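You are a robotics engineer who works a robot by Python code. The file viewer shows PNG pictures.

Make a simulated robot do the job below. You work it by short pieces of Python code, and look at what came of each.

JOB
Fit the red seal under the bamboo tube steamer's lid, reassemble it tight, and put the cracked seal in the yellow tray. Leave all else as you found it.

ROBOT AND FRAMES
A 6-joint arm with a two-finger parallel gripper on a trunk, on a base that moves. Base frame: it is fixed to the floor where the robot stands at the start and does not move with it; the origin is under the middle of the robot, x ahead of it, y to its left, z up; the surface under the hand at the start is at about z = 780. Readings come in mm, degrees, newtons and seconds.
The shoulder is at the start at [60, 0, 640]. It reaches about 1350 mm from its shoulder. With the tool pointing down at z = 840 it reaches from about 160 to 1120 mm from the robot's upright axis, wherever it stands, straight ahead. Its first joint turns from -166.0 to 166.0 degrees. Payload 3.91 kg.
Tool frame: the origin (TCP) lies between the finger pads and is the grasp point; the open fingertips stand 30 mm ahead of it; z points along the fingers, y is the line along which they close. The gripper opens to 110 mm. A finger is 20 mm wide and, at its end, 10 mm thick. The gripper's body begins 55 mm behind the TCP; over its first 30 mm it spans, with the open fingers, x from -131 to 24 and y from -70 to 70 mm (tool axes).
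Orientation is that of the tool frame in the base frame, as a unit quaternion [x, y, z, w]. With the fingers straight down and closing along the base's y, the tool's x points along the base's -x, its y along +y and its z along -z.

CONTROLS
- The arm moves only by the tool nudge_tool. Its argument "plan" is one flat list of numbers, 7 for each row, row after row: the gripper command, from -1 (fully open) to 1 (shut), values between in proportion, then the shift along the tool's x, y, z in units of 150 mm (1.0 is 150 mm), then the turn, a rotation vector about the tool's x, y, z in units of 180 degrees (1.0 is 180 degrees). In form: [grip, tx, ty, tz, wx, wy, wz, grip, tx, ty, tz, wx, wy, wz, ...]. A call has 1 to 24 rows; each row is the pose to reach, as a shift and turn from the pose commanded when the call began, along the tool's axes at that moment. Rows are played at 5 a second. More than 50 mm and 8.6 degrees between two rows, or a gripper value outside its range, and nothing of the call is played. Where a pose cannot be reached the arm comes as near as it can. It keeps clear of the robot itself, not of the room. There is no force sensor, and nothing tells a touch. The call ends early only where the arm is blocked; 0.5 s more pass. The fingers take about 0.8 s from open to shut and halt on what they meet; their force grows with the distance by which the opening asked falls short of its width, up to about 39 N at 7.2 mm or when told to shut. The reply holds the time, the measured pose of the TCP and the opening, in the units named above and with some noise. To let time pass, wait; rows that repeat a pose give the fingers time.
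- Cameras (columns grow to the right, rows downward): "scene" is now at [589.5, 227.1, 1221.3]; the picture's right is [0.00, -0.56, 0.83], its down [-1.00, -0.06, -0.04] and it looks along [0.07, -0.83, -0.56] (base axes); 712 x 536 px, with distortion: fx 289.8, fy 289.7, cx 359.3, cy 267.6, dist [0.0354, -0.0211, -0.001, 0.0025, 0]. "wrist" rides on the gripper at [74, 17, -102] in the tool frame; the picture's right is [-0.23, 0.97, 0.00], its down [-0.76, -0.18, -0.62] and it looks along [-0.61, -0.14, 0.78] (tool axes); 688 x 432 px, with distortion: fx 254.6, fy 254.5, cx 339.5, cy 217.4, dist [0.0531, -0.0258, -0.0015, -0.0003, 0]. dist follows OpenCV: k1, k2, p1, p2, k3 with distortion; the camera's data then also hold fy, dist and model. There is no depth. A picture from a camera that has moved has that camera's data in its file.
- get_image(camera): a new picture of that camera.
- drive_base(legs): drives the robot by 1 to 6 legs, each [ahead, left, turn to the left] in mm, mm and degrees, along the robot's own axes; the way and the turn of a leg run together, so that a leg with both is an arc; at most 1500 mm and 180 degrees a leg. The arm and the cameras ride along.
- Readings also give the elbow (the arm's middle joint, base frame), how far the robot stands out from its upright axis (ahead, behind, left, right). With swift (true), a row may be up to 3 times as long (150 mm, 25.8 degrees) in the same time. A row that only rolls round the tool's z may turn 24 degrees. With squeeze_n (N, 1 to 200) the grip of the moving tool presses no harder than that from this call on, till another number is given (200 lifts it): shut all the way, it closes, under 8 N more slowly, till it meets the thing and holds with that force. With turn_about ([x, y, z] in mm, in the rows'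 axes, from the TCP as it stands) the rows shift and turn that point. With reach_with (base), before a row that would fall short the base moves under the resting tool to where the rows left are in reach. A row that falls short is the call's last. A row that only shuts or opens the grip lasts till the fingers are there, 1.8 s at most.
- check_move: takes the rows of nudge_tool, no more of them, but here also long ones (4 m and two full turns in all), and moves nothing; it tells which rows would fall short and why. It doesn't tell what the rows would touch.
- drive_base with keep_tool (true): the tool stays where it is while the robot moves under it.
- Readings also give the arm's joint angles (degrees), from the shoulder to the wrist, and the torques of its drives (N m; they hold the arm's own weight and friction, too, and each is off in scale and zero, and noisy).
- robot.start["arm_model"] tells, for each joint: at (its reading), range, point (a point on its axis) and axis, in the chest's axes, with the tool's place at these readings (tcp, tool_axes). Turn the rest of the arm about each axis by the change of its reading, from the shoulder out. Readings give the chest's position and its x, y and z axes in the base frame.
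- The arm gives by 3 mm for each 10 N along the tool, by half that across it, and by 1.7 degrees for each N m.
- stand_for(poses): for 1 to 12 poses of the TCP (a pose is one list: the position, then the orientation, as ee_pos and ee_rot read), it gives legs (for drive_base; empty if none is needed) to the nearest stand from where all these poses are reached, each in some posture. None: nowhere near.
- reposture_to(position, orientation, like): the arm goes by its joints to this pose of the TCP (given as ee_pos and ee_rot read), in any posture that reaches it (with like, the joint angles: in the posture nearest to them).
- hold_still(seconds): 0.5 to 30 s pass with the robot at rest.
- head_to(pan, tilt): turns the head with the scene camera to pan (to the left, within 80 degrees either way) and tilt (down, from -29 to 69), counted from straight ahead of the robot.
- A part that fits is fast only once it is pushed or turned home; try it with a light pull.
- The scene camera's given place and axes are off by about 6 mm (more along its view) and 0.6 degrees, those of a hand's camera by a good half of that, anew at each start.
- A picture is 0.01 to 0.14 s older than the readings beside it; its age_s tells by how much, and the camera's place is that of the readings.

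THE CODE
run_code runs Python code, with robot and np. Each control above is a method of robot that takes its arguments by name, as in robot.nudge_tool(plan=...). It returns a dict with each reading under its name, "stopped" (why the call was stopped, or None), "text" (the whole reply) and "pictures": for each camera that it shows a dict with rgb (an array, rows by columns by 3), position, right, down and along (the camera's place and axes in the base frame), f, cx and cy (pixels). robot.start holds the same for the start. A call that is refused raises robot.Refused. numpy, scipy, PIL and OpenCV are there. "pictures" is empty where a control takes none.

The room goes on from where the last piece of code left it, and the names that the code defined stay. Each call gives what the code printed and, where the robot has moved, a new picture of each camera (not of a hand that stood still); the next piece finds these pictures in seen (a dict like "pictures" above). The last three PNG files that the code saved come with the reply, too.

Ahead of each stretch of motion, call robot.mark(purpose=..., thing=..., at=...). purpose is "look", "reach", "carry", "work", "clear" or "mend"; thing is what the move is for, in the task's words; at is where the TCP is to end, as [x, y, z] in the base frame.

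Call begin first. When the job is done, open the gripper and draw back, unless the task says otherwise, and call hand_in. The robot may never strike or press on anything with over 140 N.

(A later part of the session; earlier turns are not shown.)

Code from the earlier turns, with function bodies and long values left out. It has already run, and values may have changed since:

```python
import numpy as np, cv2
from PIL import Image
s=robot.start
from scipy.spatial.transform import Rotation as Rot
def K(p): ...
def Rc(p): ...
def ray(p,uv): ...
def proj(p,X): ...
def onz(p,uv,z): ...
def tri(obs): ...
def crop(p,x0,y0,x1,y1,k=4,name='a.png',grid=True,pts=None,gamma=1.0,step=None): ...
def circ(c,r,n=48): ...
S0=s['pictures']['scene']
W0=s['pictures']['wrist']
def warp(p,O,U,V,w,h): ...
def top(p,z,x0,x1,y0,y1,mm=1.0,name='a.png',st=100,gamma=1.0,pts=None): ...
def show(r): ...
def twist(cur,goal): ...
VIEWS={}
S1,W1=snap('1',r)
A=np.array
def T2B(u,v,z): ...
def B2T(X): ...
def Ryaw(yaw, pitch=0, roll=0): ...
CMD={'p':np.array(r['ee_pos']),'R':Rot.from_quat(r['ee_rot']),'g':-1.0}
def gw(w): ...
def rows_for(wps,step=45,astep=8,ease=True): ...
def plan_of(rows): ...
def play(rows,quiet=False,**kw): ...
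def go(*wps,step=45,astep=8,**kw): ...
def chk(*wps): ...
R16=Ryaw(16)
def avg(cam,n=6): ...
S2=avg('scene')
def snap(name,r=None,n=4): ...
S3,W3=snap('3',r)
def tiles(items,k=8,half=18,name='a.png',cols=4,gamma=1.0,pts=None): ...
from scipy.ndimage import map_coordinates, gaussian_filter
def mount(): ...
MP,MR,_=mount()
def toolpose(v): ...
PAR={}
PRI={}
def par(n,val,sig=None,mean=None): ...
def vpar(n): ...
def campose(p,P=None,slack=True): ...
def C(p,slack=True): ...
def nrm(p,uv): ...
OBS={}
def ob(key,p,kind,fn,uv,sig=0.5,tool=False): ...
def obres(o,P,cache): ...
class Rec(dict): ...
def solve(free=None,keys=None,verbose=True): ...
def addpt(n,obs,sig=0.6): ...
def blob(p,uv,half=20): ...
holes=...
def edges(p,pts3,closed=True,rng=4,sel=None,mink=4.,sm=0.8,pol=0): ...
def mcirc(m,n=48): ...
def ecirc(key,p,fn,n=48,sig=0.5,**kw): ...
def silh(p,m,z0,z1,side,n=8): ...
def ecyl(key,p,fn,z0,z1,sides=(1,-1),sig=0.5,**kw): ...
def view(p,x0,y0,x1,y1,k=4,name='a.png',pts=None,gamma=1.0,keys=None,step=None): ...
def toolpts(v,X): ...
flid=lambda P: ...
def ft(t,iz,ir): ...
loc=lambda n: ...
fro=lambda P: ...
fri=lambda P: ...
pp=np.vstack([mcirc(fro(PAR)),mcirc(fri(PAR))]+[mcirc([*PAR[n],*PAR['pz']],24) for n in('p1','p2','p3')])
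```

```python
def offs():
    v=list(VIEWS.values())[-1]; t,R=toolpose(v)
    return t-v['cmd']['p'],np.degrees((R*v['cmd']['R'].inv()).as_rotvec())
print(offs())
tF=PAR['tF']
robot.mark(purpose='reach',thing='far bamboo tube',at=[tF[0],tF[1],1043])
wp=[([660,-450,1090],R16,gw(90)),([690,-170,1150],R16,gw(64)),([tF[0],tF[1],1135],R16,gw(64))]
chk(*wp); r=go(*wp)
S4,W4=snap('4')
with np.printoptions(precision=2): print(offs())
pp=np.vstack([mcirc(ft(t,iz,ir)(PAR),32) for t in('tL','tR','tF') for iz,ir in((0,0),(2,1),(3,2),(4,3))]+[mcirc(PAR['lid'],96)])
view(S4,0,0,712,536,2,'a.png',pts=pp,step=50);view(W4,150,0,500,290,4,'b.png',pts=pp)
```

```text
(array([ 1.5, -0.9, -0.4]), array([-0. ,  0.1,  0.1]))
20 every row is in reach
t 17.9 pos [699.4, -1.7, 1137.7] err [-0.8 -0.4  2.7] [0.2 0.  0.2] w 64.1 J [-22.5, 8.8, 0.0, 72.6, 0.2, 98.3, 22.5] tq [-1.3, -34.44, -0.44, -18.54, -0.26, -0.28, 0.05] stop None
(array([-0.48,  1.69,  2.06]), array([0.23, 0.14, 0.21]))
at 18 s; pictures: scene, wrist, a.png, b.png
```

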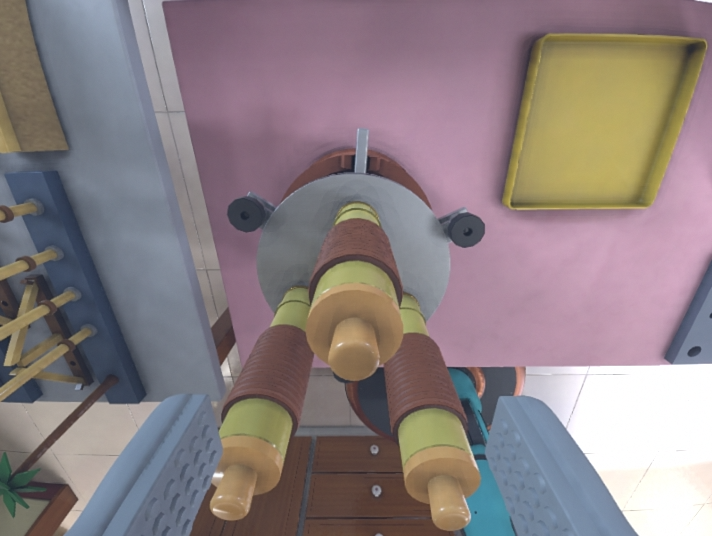

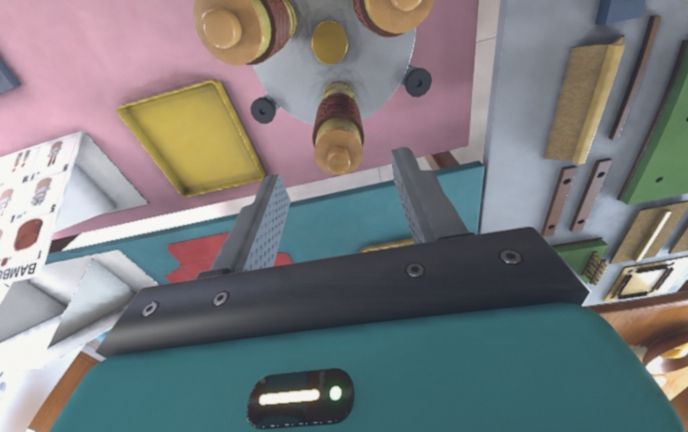

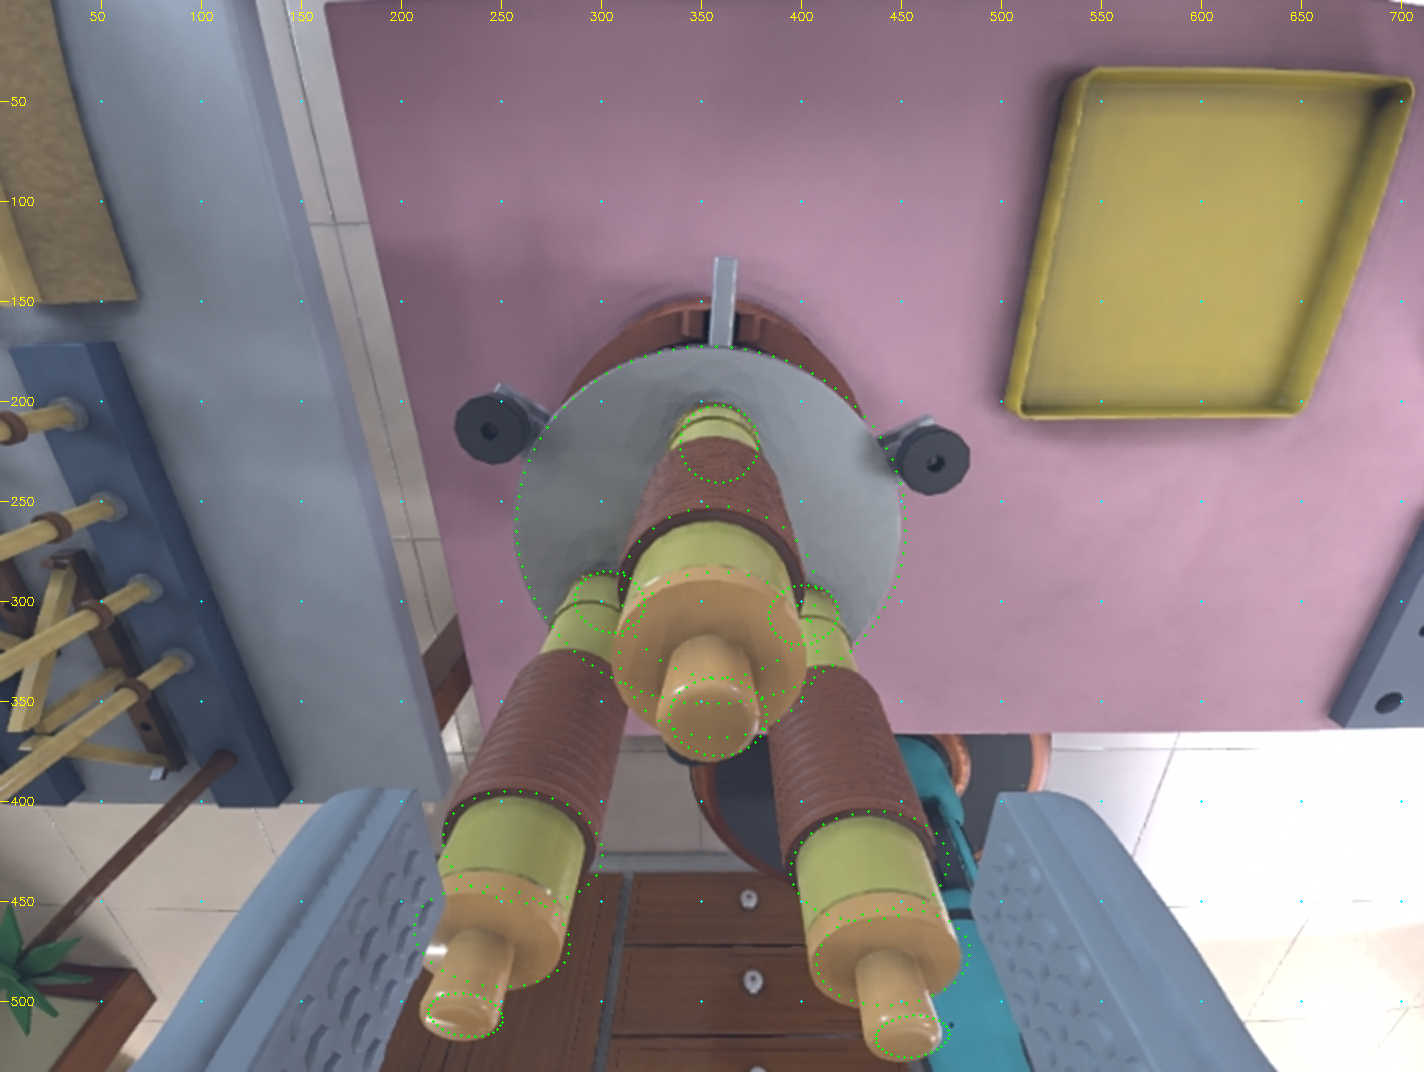

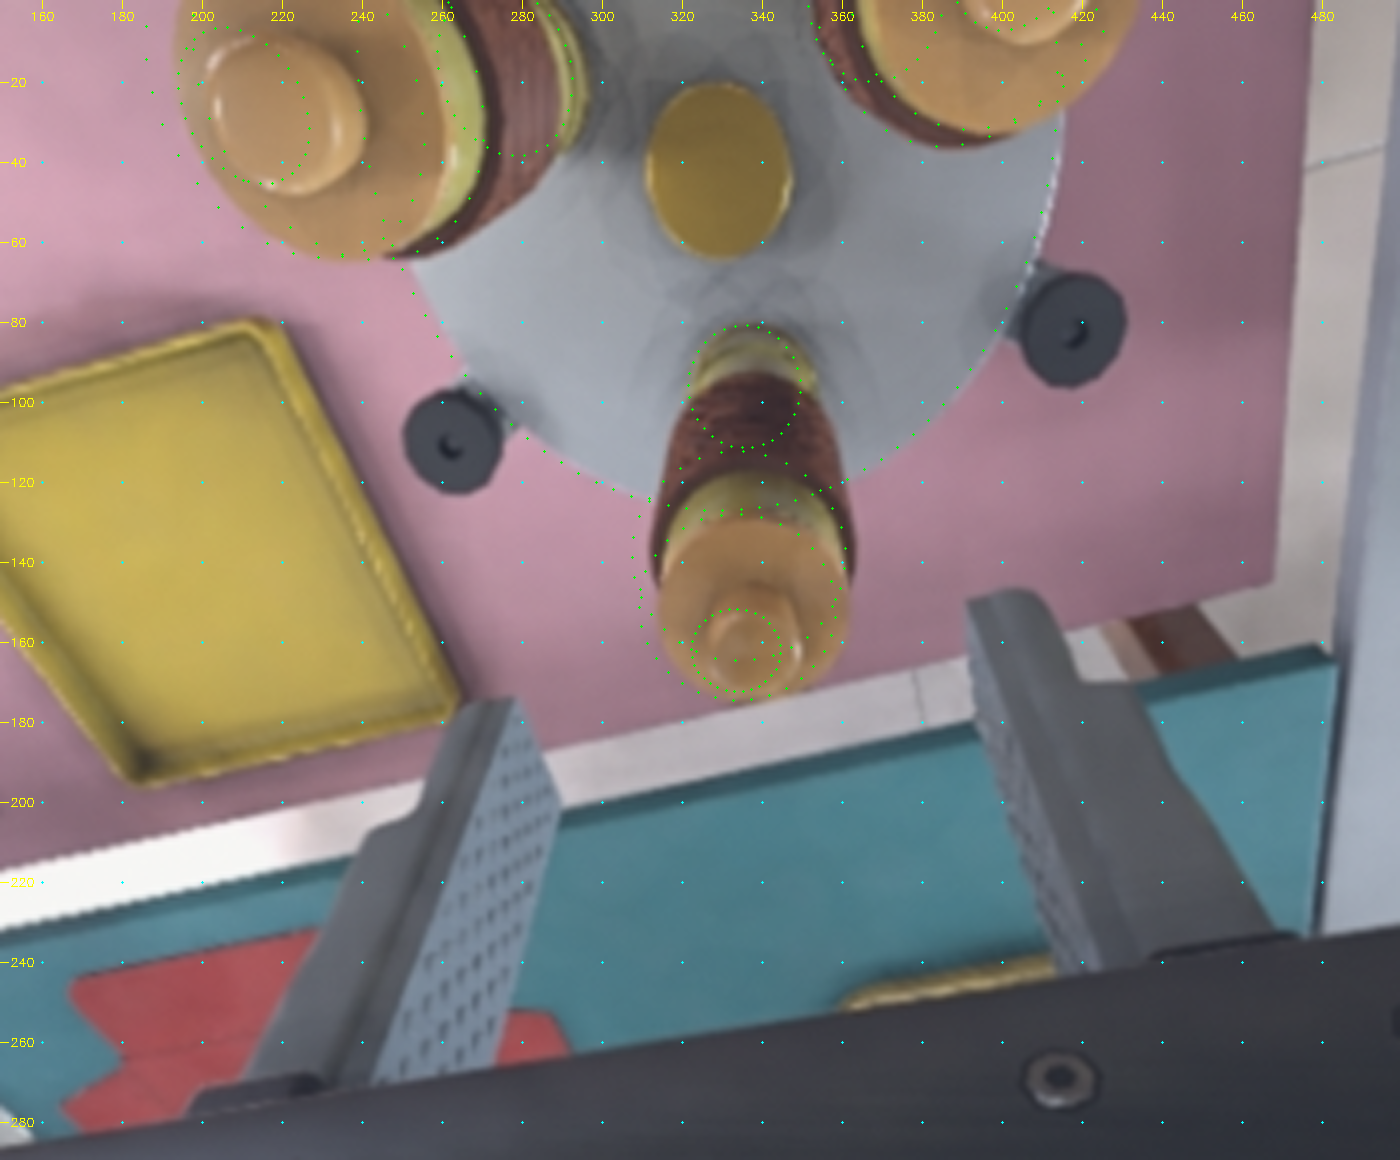

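```python
np.set_printoptions(precision=2)
for n in '34':
    v=VIEWS[n]; Rw=Rc(v['wrist']); print(n,Rw@(v['scene']['position']-v['wrist']['position']),np.degrees(Rot.from_matrix(Rw@Rc(v['scene']).T).as_rotvec()),v['head'])
    t,R=toolpose(n); Rq=Rot.from_quat(v['rot']); print('  wrist-derived - ee',t-v['pos'],np.degrees((R*Rq.inv()).as_rotvec()),' scene in ee',Rq.inv().apply(v['scene']['position']-v['pos']),' scene in cmd',v['cmd']['R'].inv().apply(v['scene']['position']-v['cmd']['p']),' wrist in cmd',v['cmd']['R'].inv().apply(v['wrist']['position']-v['cmd']['p']))
for i in range(3):
    q=robot.get_image(camera='wrist'); print(q['pictures']['wrist']['position'],q['pictures']['wrist']['age_s'],q['taken'])
print(seen['wrist']['position'],seen['wrist']['age_s'],seen['scene']['position'],S4['position'])
AM=s['arm_model']
def fk(J,r):
    Rr=Rot.identity();t=np.zeros(3)
    for i in range(7):
        if i==2: continue
        ax=np.array(AM['axis'][i]);ax=ax/np.linalg.norm(ax);pt=np.array(AM['point'][i]);Q=Rot.from_rotvec(ax*np.radians(J[i]-AM['at'][i]))
        t=t+Rr.apply(pt-Q.apply(pt));Rr=Rr*Q
    X=t+Rr.apply(AM['tcp']); return np.array(r['chest position'])+X@np.array(r['chest axes'])
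print(fk(r['joint angles'],r),r['ee_pos'],r['text'])
```

```text
3 [ 15.65  69.1  144.34] [  2.46 -86.72 142.66] [0.0, 24.0]
  wrist-derived - ee [-0.59  0.03 -0.08] [ 0.01 -0.02 -0.01]  scene in ee [-68.67   0.16 -31.94]  scene in cmd [-70.46  -1.22 -31.5 ]  wrist in cmd [  73.27   15.96 -101.5 ]
4 [ 14.46  68.65 142.4 ] [  2.47 -86.66 142.7 ] [0.0, 24.0]
  wrist-derived - ee [ 0.3   2.1  -0.64] [ 0.01  0.11 -0.  ]  scene in ee [-68.4    1.07 -32.46]  scene in cmd [-67.51   1.01 -35.2 ]  wrist in cmd [  74.49   18.43 -104.  ]
[ 623.5   -4.1 1239. ] 0.023 
[ 623.5   -4.1 1239. ] 0.023 
[ 623.5   -4.1 1239. ] 0.023 
[ 623.5   -4.1 1239. ] 0.023 [ 764.8   18.3 1170.2] [ 764.8   18.3 1170.2]
[ 697.93   -3.14 1141.46] [699.4, -1.7, 1137.7] t: 17.9
ee_pos: [699.4, -1.7, 1137.7]
ee_rot: [-0.141, 0.99, 0.002, 0.0]
width: 64.1
joint angles: [-22.5, 8.8, 0.0, 72.6, 0.2, 98.3, 22.5]
joint torques: [-1.3, -34.44, -0.44, -18.54, -0.26, -0.28, 0.05]
elbow: [278.5, -341.6, 1219.4]
joints allow a turn about the tool's z of: [150.0, -190.0]
robot x, y, heading: [114.7, -440.8, 16.2]
stands out: [798.0, 305.0, 317.0, 305.0]
chest position: [174.0, -422.2, 640.5]
chest axes: [[0.9607, 0.2776, -0.0035], [-0.2776, 0.9607, -0.001], [0.0031, 0.0019, 1.0]]
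head pan, tilt: [0.0, 24.0]
at 18 s; pictures: none, as the robot has not moved
```

```python
MP=np.array([74.3,17.3,-101.9]); _,MR,_=mount()
SP=np.array([-68.6,0.3,-32.2]); SR=Rot.concatenate([Rot.from_quat(VIEWS[n]['rot']).inv()*Rot.from_matrix(Rc(VIEWS[n]['scene']).T) for n in '34']).mean()
def fuse(v):
    if 'T' in v: return
    std=abs(v['head'][1]-24)<1 and abs(v['head'][0])<1
    Rs=[Rot.from_quat(v['rot']),Rot.from_matrix(Rc(v['wrist']).T)*MR.inv()]+([Rot.from_matrix(Rc(v['scene']).T)*SR.inv()] if std else [])
    R=Rot.concatenate(Rs).mean()
    t=np.mean([v['pos'],v['wrist']['position']-R.apply(MP)]+([v['scene']['position']-R.apply(SP)] if std else []),0)
    v['T']=(t,R)
    for c,mp,mr in (('wrist',MP,MR),)+((('scene',SP,SR),) if std else ()):
        v[c]['raw']=v[c]['position']; v[c]['position']=t+R.apply(mp); v[c]['right'],v[c]['down'],v[c]['along']=(R*mr).as_matrix().T
def toolpose(v):
    v=VIEWS[v] if isinstance(v,str) else v
    fuse(v); return v['T']
for v in VIEWS.values(): fuse(v)
for o in OBS.values():
    if o['tool']: o['tp']=toolpose(o['p']['view'])
def vpar(n):
    if 'v'+n not in PAR:
        par('v'+n,np.zeros(6),[.55,.55,.55,.05,.05,.05])
for n in '123': PRI['v'+n]=(np.zeros(6),np.array([.6,.6,.6,.05,.05,.05]))
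_snap=snap
def snap(name,r=None,n=4):
    a,b=_snap(name,r,n); fuse(VIEWS[name]); return a,b
def truepose(n):
    t,R=toolpose(n); e=PAR.get('v'+n,np.zeros(6)); return t+e[:3],Rot.from_rotvec(np.radians(e[3:]))*R
def voff(n):
    t,R=truepose(n); c=VIEWS[n]['cmd']; return t-c['p'],np.degrees((R*c['R'].inv()).as_rotvec())
for p in (S4,W4):
    ecirc('lid',p,flid,n=96,rng=4,sel=(lambda i,u:not(305<u[0]<412 and u[1]>200) and u[1]<310) if p is S4 else (lambda i,u:u[1]>38 and not 310<u[0]<365))
ob('nB',S4,'pt',lambda P:P['nB'],(244.3,214.3));ob('nB',W4,'pt',lambda P:P['nB'],(418,82))
addpt('nC',[(S4,(467,231)),(W4,(262,110.7))]);ob('brass',W4,'pt',lambda P:P['brass'],(329.2,42.3))
ob('H1',S4,'pt',lambda P:[*P['H1'],P['rackz'][0]],(693.7,350.7))
ob('tF_3',W4,'circ',ft('tF',3,2),[(313.8,151),(320,135.5),(338,128.5),(356,136),(362,152),(355,168),(338,174.7),(321,168)],.7)
ob('tR_3',W4,'circ',ft('tR',3,2),[(192.5,12),(198,38),(215,58),(238,65),(254,56),(261,36),(257,10)],.7)
ob('tL_3',W4,'circ',ft('tL',3,2),[(368,5),(378,25),(397,32.5),(420,23),(433,3)],.7)
solve(verbose=False)
for it in range(2):
    ecirc('tF_3',W4,ft('tF',3,2),rng=2);ecirc('tR_3',W4,ft('tR',3,2),rng=2);ecirc('tL_3',W4,ft('tL',3,2),rng=2)
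    ecirc('tF_3',S4,ft('tF',3,2),rng=3,sel=lambda i,u:u[1]>310 and not 325<u[0]<385)
    ecirc('tR_3',S4,ft('tR',3,2),rng=3,sel=lambda i,u:u[1]>478 and not 425<u[0]<468)
    ecirc('tL_3',S4,ft('tL',3,2),rng=3,sel=lambda i,u:u[1]>470 and u[0]>256)
    for t in('tF','tL','tR'): ecyl(t+'_w',S4,ft(t,1,1),1000 if t=='tF' else 1012,1045,rng=3)
    ecyl('tF_w',W4,ft('tF',1,1),1000,1045,rng=3)
    solve(verbose=2 if it else False)
print(voff('3'),voff('4'))
pp=np.vstack([mcirc(ft(t,iz,ir)(PAR),32) for t in('tL','tR','tF') for iz,ir in((0,0),(2,1),(3,2),(4,3))]+[mcirc(PAR['lid'],96)])
view(S4,200,120,500,536,3,'a.png',pts=pp);view(W4,180,0,440,190,5,'b.png',pts=pp)
```

```text
scene [ 0.81  1.29 15.02  0.7   0.58 -0.37] +- [0.17 0.23 0.36 0.09 0.07 0.06]
wrist [ 1.76  1.36 -1.52 -0.14  0.03 -0.15] +- [0.26 0.44 0.47 0.1  0.06 0.07]
tip [ 9.4  29.75] +- [0.12 0.38]
rackz [717.66] +- [0.87]
Hr [12.21  7.31] +- [0.07 0.07]
H1 [ 593.12 -683.1 ] +- [0.7  0.68]
v3 [ 0.36  0.25 -0.39 -0.   -0.01 -0.01] +- [0.54 0.56 0.54 0.05 0.05 0.05]
H2 [ 614.17 -749.77] +- [0.7  0.65]
H3 [ 635.12 -816.36] +- [0.7  0.68]
g1_ [ 669.18 -659.15] +- [0.65 0.71]
g2_ [ 690.22 -725.74] +- [0.66 0.65]
g3_ [ 711.21 -792.38] +- [0.69 0.66]
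rkNR [ 615.17 -853.72] +- [0.81 0.81]
v0 [-0.16  0.95  0.29 -0.02  0.02 -0.08] +- [1.15 1.17 0.77 0.08 0.08 0.14]
h0 [-0.9   0.1  -0.9  -0.06 -0.03 -0.1 ] +- [0.76 0.82 1.02 0.12 0.09 0.11]
rkFR [ 824.84 -787.09] +- [0.99 0.84]
v2 [-0.22  0.03 -0.11  0.    0.01  0.  ] +- [0.57 0.57 0.58 0.05 0.05 0.05]
h2 [-0.57  1.43  0.03 -0.06 -0.05  0.01] +- [0.98 1.07 1.09 0.14 0.14 0.14]
v1 [ 0.16  0.21  0.25  0.01 -0.01  0.  ] +- [0.48 0.43 0.5  0.04 0.05 0.05]
h1 [ 1.09  1.05 -0.37 -0.03  0.    0.03] +- [0.51 0.53 0.6  0.1  0.09 0.1 ]
rkFL [ 765.53 -596.81] +- [1.08 1.15]
rkNL [ 555.77 -663.48] +- [0.95 0.85]
tabNR [  679.81 -1113.1    699.89] +- [1.1  2.8  2.65]
nA [547.87 -34.09 927.71] +- [0.61 0.67 1.2 ]
nB [680.77  87.41 926.58] +- [0.6  0.57 0.96]
brass [648.97 -11.67 931.27] +- [0.71 0.65 1.83]
lid [649.27 -11.67 912.12  89.18] +- [0.52 0.47 0.87 0.22]
tL [614.25  26.62] +- [0.49 0.44]
tR [633.72 -61.1 ] +- [0.46 0.43]
tF [699.97  -0.41] +- [0.48 0.43]
tz [ 922.54  990.46 1051.13 1073.4  1087.88] +- [1.75 0.82 1.15 0.62 0.79]
tr [15.96 20.35 17.01  7.31] +- [0.72 0.06 0.07 0.22]
pz [729.46  11.  ] +- [2.09 4.  ]
p1 [ 745.36 -633.11] +- [0.84 1.34]
p2 [ 766.2  -701.21] +- [0.89 0.93]
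p3 [ 786.88 -768.34] +- [0.98 0.8 ]
ring [ 803.83 -952.56  713.4 ] +- [1.12 1.27 1.76]
ringr [87.95 75.23] +- [0.58 0.63]
v4 [-0.26 -0.45  0.12 -0.03  0.01 -0.  ] +- [0.46 0.42 0.45 0.04 0.05 0.05]
nC [719.33 -88.76 925.69] +- [0.64 0.84 1.85]
5 tip11/w3 1.54; rkFL/w1 2.12; brass/s0 1.52; lid/w1 0.76; lid/w0 0.76; tL_2/s1 1.83; tL_w/w1 1.38; tF_w/s1 0.92; ro/s3 1.41; lid/s4 0.78; nB/w4 0.93; tF_3/w4 0.73; tF_w/s4 1.15; tL_w/s4 0.66
(array([ 2.19, -0.73, -0.86]), array([-0.01,  0.07,  0.09])) (array([-1.13,  0.08,  2.69]), array([0.2 , 0.08, 0.21]))
at 18 s; pictures: a.png, b.png
```

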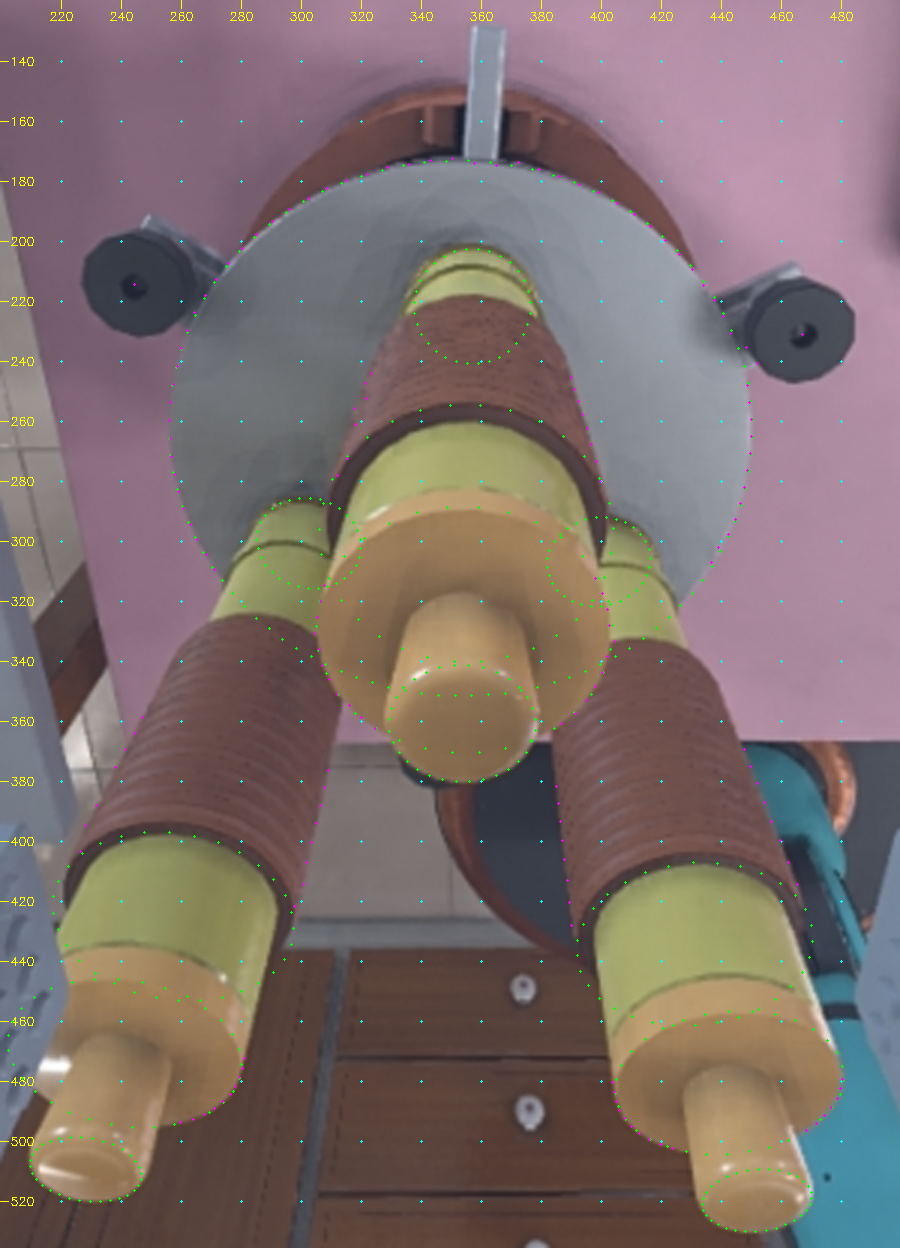

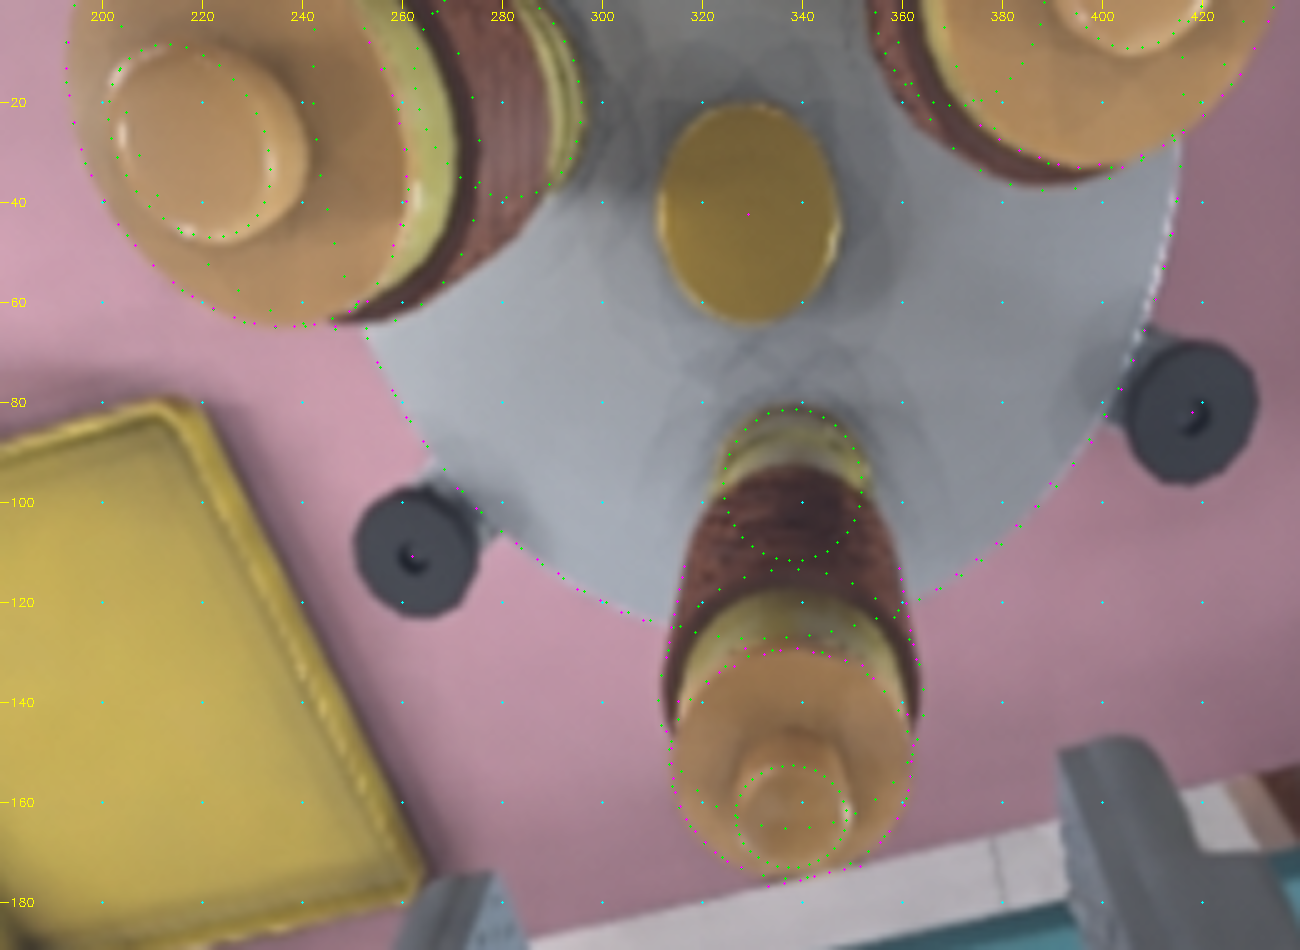

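```python
OFF=[voff('4')[0],voff('4')[1]]
def W(p,R,g=None,step=None,off=None):
    off=off or OFF
    w=(np.array(p,float)-off[0],Rot.from_rotvec(np.radians(off[1])).inv()*R,g)
    return w if step is None else w+(step,)
def grip(g,n=1,**kw): return play([(CMD['p'],CMD['R'],g)]*n,**kw)
tF=PAR['tF'].copy()
robot.mark(purpose='reach',thing='far bamboo tube',at=[tF[0],tF[1],1043])
go(W([*tF,1110],R16,gw(60),25),W([*tF,1043],R16,gw(56),25))
grip(1.0)
S5,W5=snap('5')
robot.mark(purpose='work',thing='far bamboo tube',at=[tF[0],tF[1],1053])
go(W([*tF,1053],R16,1.0,4))
S6,W6=snap('6')
print(voff('5'),voff('6'))
Image.fromarray(np.hstack([S5['rgb'],S6['rgb']])).save('a.png')
```

```text
t 19.4 pos [699.2, -1.5, 1042.2] err [-1.9  -1.    1.89] [-0.09 -0.3  -0.16] w 56.0 J [-22.7, 7.5, 0.0, 84.4, -0.5, 87.8, 23.1] tq [-0.81, -34.13, -0.08, -19.3, -0.3, -0.34, 0.05] stop None
t 20.3 pos [699.3, -1.1, 1042.7] err [-1.8  -0.6   2.39] [-0.01 -0.06 -0.05] w 39.2 J [-22.6, 7.5, 0.0, 84.2, -0.4, 88.0, 23.0] tq [-1.06, -34.43, -0.26, -20.01, -0.31, -0.31, 0.1] stop None
t 21.5 pos [700.8, -2.5, 1053.5] err [-0.3  -2.    3.19] [ 0.11 -0.05 -0.16] w 39.2 J [-22.5, 7.6, 0.0, 83.0, -0.1, 89.1, 22.8] tq [-1.16, -34.47, -0.24, -19.45, -0.57, -0.28, 0.08] stop None
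(array([-1.26, -0.35,  2.57]), array([-0.07, -0.15, -0.05])) (array([-0.03, -0.91,  2.68]), array([ 0.11, -0.03, -0.08]))
at 21 s; pictures: scene, wrist, a.png
```

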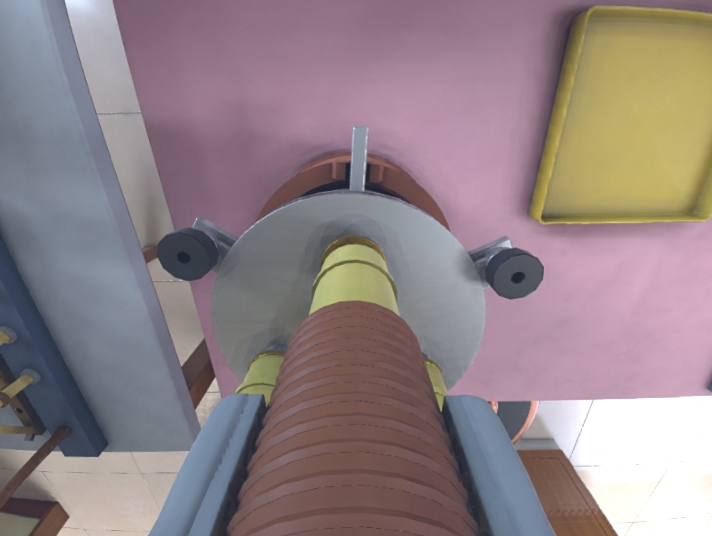

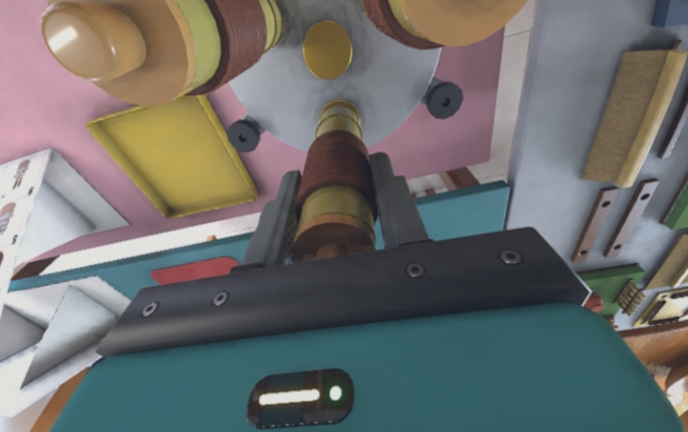

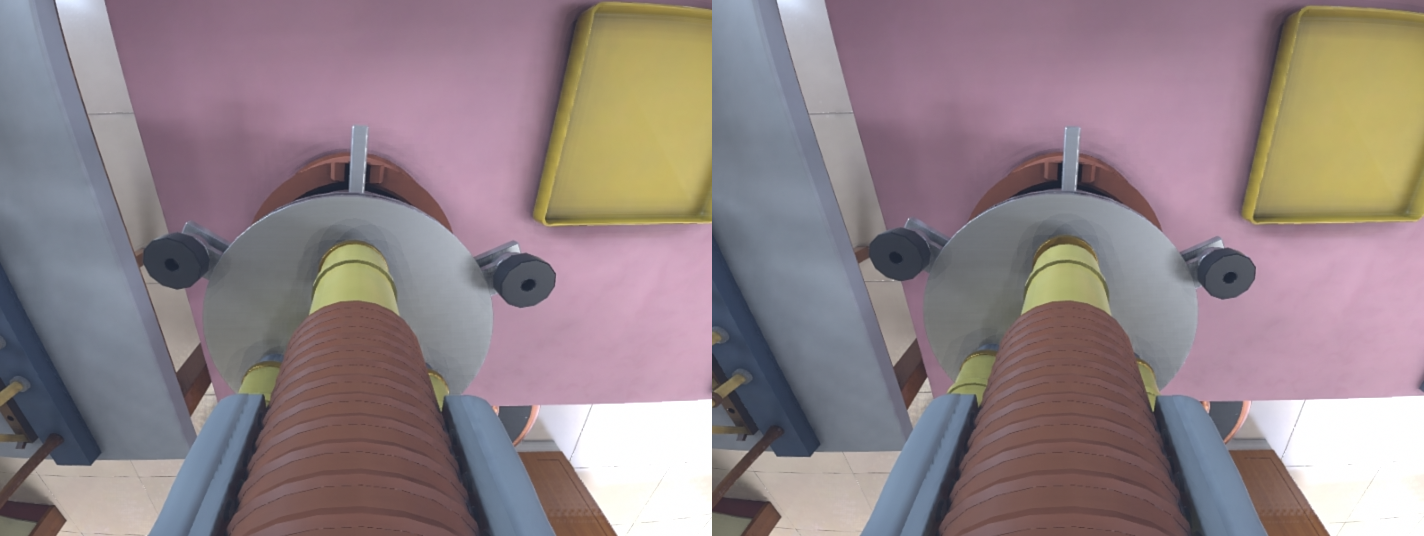

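```python
R61=Ryaw(61)
OFFS=[np.array([-0.7,-0.3,2.6]),np.array([0.07,-0.03,0.0])]; OFFR=[np.array([2.0,-0.7,-0.5]),np.array([0,0.07,0.09])]
p3=PAR['p3'].copy()
robot.mark(purpose='carry',thing='far bamboo tube',at=[p3[0],p3[1],837])
wp=[W([*tF,1085],R16,1.0,20),W([*tF+[1,-2],1102],R16,1.0,25),W([735,-130,1112],R16,1.0),W([780,-640,1010],Ryaw(55),1.0,off=OFFR),W([*p3,915],R61,1.0,off=OFFR),W([*p3,868],R61,1.0,30,off=OFFR)]
chk(*wp); r=go(*wp)
S7,W7=snap('7'); print(voff('7'))
pp=np.vstack([mcirc([*PAR[n],*PAR['pz']],32) for n in('p1','p2','p3')]+[mcirc([*PAR[n],PAR['rackz'][0],7.3],32) for n in('g1_','g2_','g3_')])
view(S7,150,120,560,450,3,'a.png',pts=pp);view(W7,200,0,520,220,4,'b.png',pts=pp)
```

```text
27 every row is in reach
t 27.5 pos [787.6, -764.2, 929.4] err [ 2.98 -1.84 -2.1 ] [-0.1   0.01  0.  ] w 39.2 J [45.1, 10.8, 0.0, 92.0, 0.0, 76.9, -89.1] tq [-1.52, -37.3, -0.04, -19.84, -0.11, -0.12, 0.11] stop None
t 28.6 pos [785.5, -767.9, 867.3] err [ 0.62 -0.26 -1.2 ] [0.04 0.23 0.02] w 39.2 J [45.5, 11.9, 0.0, 97.0, 0.1, 71.0, -90.3] tq [-1.37, -37.56, -0.29, -19.55, -0.19, -0.23, 0.13] stop None
(array([ 0.68,  0.08, -0.37]), array([0.02, 0.14, 0.08]))
at 29 s; pictures: scene, wrist, a.png, b.png
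```

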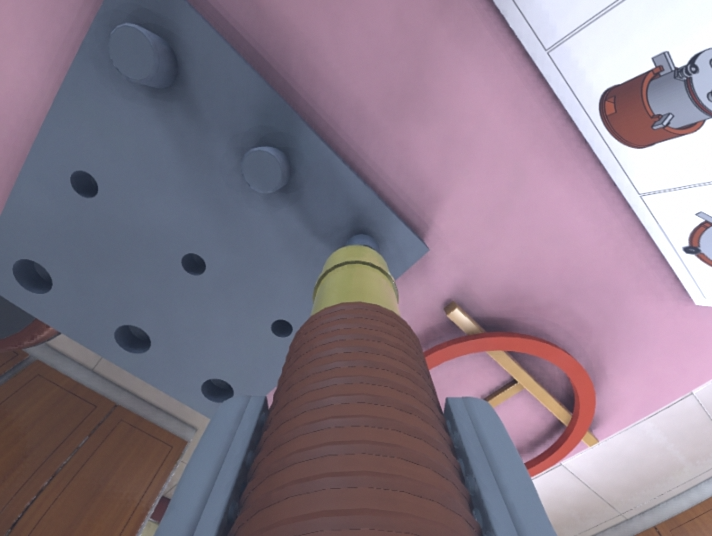

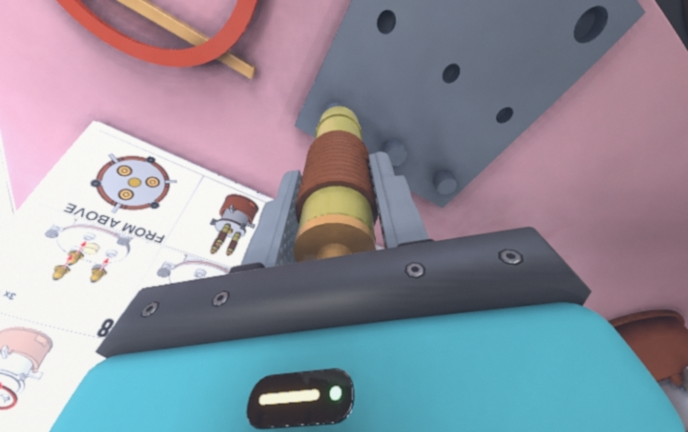

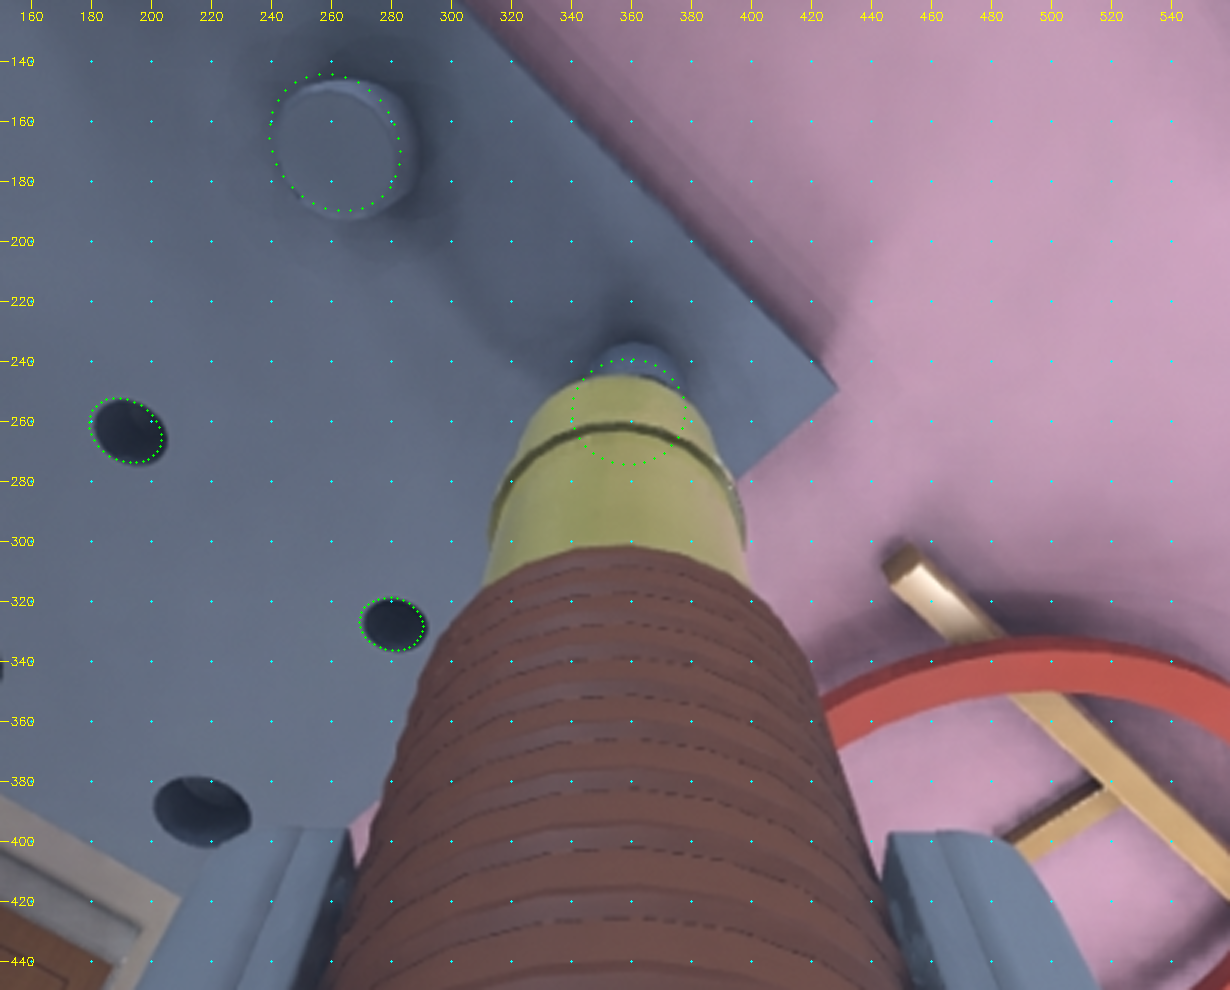

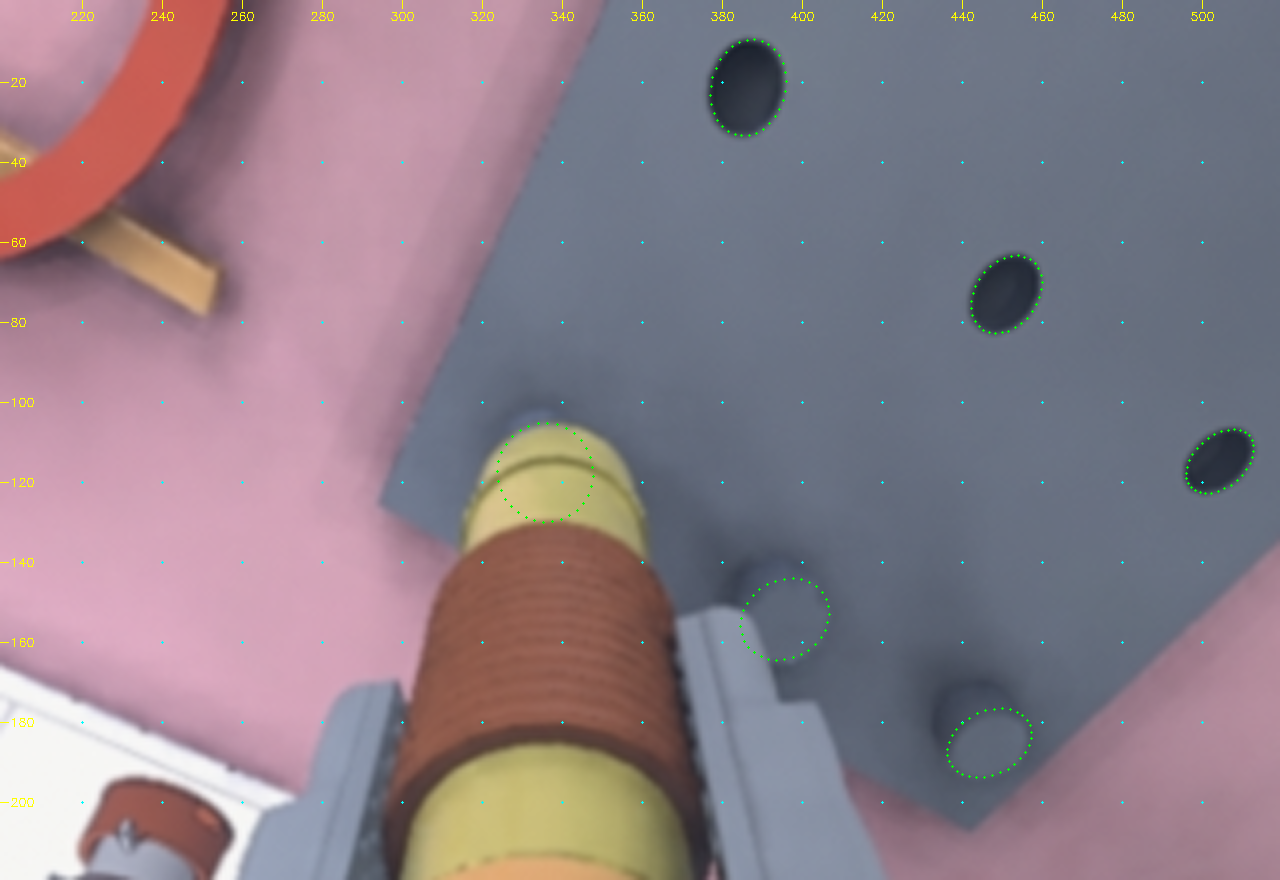

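```python
def fh(n): return lambda P:[*P[n],P['rackz'][0],P['Hr'][0 if n[0]=='H' else 1]]
def rackobs(*ps):
    for p in ps:
        for n in('H1','H2','H3','g1_','g2_','g3_'):
            u=proj(C(p),[*PAR[n],PAR['rackz'][0]])
            if np.isfinite(u).all() and 15<u[0]<p['rgb'].shape[1]-15 and 12<u[1]<(395 if p['cam']=='scene' else 220):
                ecirc(n,p,fh(n),n=32,rng=3,mink=8,sig=0.4)
rackobs(S7,W7)
ob('rkFR',S7,'pt',lambda P:[*P['rkFR'],P['rackz'][0]],(429,249));ob('rkFR',W7,'pt',lambda P:[*P['rkFR'],P['rackz'][0]],(294,125));ob('rkFL',W7,'pt',lambda P:[*P['rkFL'],P['rackz'][0]],(442,207))
del OBS[('rkFL','1','wrist')]
for k in [k for k in OBS if k[0] in('p1','p2','p3') and k[1]=='3']: del OBS[k]
fp=lambda n:(lambda P:[*P[n],*P['pz']])
ob('p2',S7,'circ',fp('p2'),[(241,168),(246,155),(258,149.5),(272,153.5),(283,165),(284,180),(276,190),(264,193),(250,186)],.7)
solve(verbose=False)
for it in range(2):
    ecirc('p1',S7,fp('p1'),rng=4,mink=2,sig=.8);ecirc('p2',S7,fp('p2'),rng=2,mink=2,sig=.8)
    solve(verbose=False)
print([(n,PAR[n]) for n in('p1','p2','p3','pz','rackz','scene','wrist')],[2*PAR['g%d_'%i]-PAR['H%d'%i] for i in(1,2,3)],voff('7'))
# held tube in tool frame
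def heldedges(key,p,fn,n=48,sig=.5,**kw):
    m=fn(PAR); X=toolpts(p['view'],mcirc(m,n)); t,R=truepose(p['view']); X=t+R.apply(mcirc(m,n))
    e=edges(p,X,**kw)
    if len(e)>=3: ob(key,p,'circ',fn,e,sig,tool=True)
    return e
par('held',[0,0,119,17],[2,.5,10,.3])
fhd=lambda P:P['held']
ob('hb',S7,'circ',fhd,[(356,244.6),(340,248),(371,248.5),(329,257),(382,257)],.6,tool=True);ob('hb',W7,'circ',fhd,[(338,105.3),(327,109),(349,109)],.6,tool=True)
solve(free=lambda n:n=='held')
t,R=truepose('5'); print(R.inv().apply(np.r_[tF,924]-t))
pp=np.vstack([mcirc([*PAR[n],z,PAR['pz'][1]],32) for n in('p1','p2','p3') for z in (PAR['pz'][0],PAR['rackz'][0])])
view(S7,90,10,440,300,4,'a.png',pts=pp)
```

```text
[('p1', array([ 745.66, -634.75])), ('p2', array([ 766.8 , -702.33])), ('p3', array([ 787.38, -768.67])), ('pz', array([731.11,  10.85])), ('rackz', array([717.38])), ('scene', array([ 0.93,  1.27, 14.92,  0.74,  0.53, -0.35])), ('wrist', array([ 1.61,  0.58, -1.37, -0.25,  0.04, -0.16]))] [array([ 745.65, -635.32]), array([ 766.65, -701.87]), array([ 787.69, -768.46])] (array([ 0.57,  0.51, -0.38]), array([0.05, 0.15, 0.06]))
held [  0.58   0.15 113.4   16.85] +- [0.18 0.2  1.13 0.25]
3 
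[  0.07   1.06 118.87]
at 29 s; pictures: a.png
```

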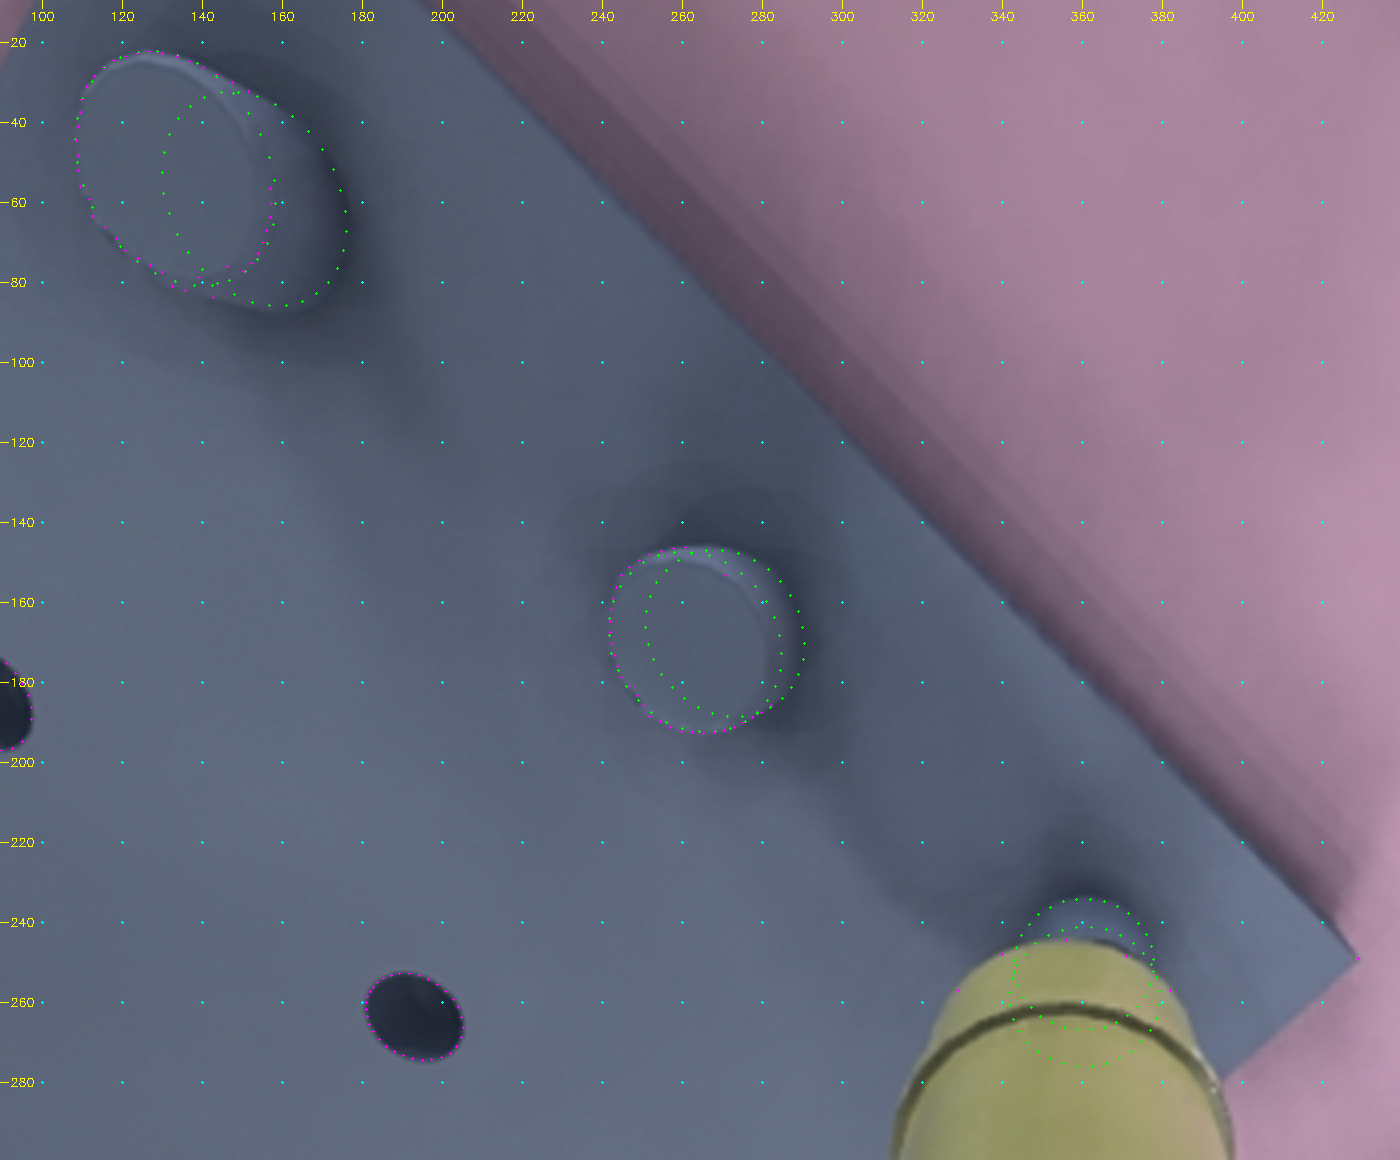

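```python
PEG={i:(2*PAR['g%d_'%i]-PAR['H%d'%i])*.7+.3*PAR['p%d'%i] for i in(1,2,3)}
OFFR=list(voff('7'))
h=R61.apply([PAR['held'][0],PAR['held'][1],0])[:2]
q=PEG[3]-h; print(q)
robot.mark(purpose='carry',thing='far bamboo tube',at=[q[0],q[1],831])
r=go(W([*q,856],R61,1.0,8,off=OFFR),W([*q,831],R61,1.0,7,off=OFFR))
S8,W8=snap('8'); rackobs(S8,W8); solve(free=lambda n:n=='v8'); print(voff('8'))
```

```text
[ 788.01 -768.08]
t 30.5 pos [788.5, -768.2, 834.0] err [1.06 0.39 2.62] [ 0.09  0.31 -0.01] w 39.2 J [45.5, 13.2, 0.0, 99.2, 0.0, 67.5, -90.3] tq [-0.85, -39.41, -0.31, -18.7, -0.18, -0.22, 0.06] stop None
3 
(array([ 0.76, -0.01,  1.34]), array([ 0.09,  0.26, -0.02]))
at 30 s; pictures: scene, wrist
```

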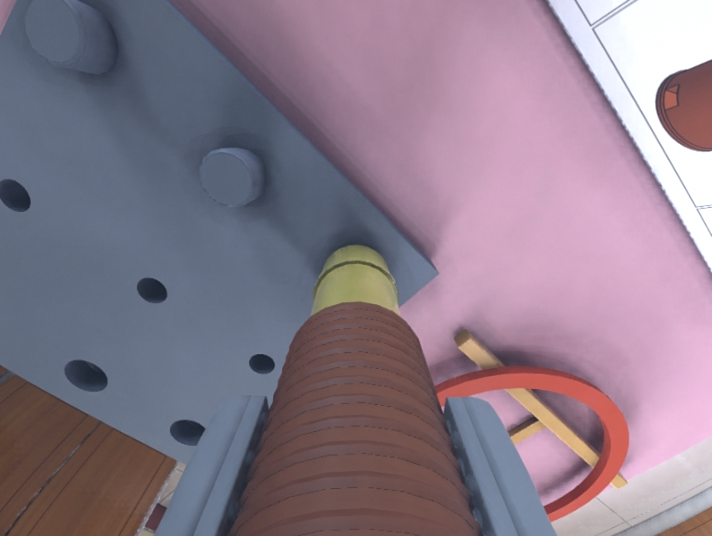

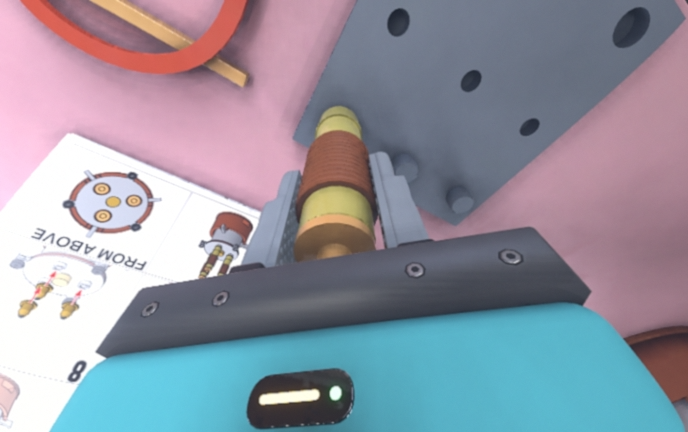

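```python
REC={'tF':dict(pick=dict(VIEWS['5']['cmd']),place=dict(CMD))}
robot.mark(purpose='clear',thing='far bamboo tube',at=[q[0],q[1],925])
grip(gw(57))
go(W([*q,890],R61,gw(57),25,off=OFFR),W([*q+[-2,4],928],R61,gw(58),off=OFFR))
S9,W9=snap('9')
tR=PAR['tR'].copy()
OFFS=[np.array([-0.8,-0.4,2.6]),np.array([0.05,-0.08,-0.04])]
robot.mark(purpose='reach',thing='right bamboo tube',at=[tR[0],tR[1],1043])
go(W([770,-690,985],Ryaw(56),gw(60),off=OFFR),W([650,-170,1135],R16,gw(60),off=OFFS),W([*tR,1128],R16,gw(60),off=OFFS))
S10,W10=snap('10'); print(voff('10'))
pp=np.vstack([mcirc(ft(t,iz,ir)(PAR),32) for t in('tL','tR') for iz,ir in((2,1),(3,2),(4,3))]+[mcirc(PAR['lid'],96)])
view(S10,100,0,500,420,3,'a.png',pts=pp);view(W10,280,0,580,240,4,'b.png',pts=pp); Image.fromarray(S9['rgb']).save('c.png')
```

```text
t 31.2 pos [788.6, -768.2, 833.9] err [1.16 0.39 2.52] [ 0.01 -0.01 -0.01] w 57.2 J [45.5, 13.0, 0.0, 99.4, 0.0, 67.1, -90.3] tq [-1.09, -38.14, -0.21, -18.31, -0.17, -0.29, 0.07] stop None
t 32.6 pos [784.0, -765.6, 930.2] err [-1.44 -1.01  1.82] [-0.13 -0.22 -0.01] w 57.2 J [45.4, 10.5, 0.0, 92.3, 0.0, 76.6, -90.2] tq [-1.61, -36.12, -0.3, -19.62, -0.17, -0.15, 0.09] stop None
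t 37.4 pos [635.4, -63.0, 1127.8] err [ 0.94 -2.06  2.4 ] [0.13 0.16 0.28] w 59.9 J [-21.7, -0.3, 0.0, 84.3, 0.1, 95.8, 21.5] tq [-0.73, -24.84, -0.23, -18.85, -0.25, -0.37, 0.05] stop None
(array([ 0.71, -2.32,  2.62]), array([0.15, 0.08, 0.26]))
at 37 s; pictures: scene, wrist, a.png, b.png, c.png
```

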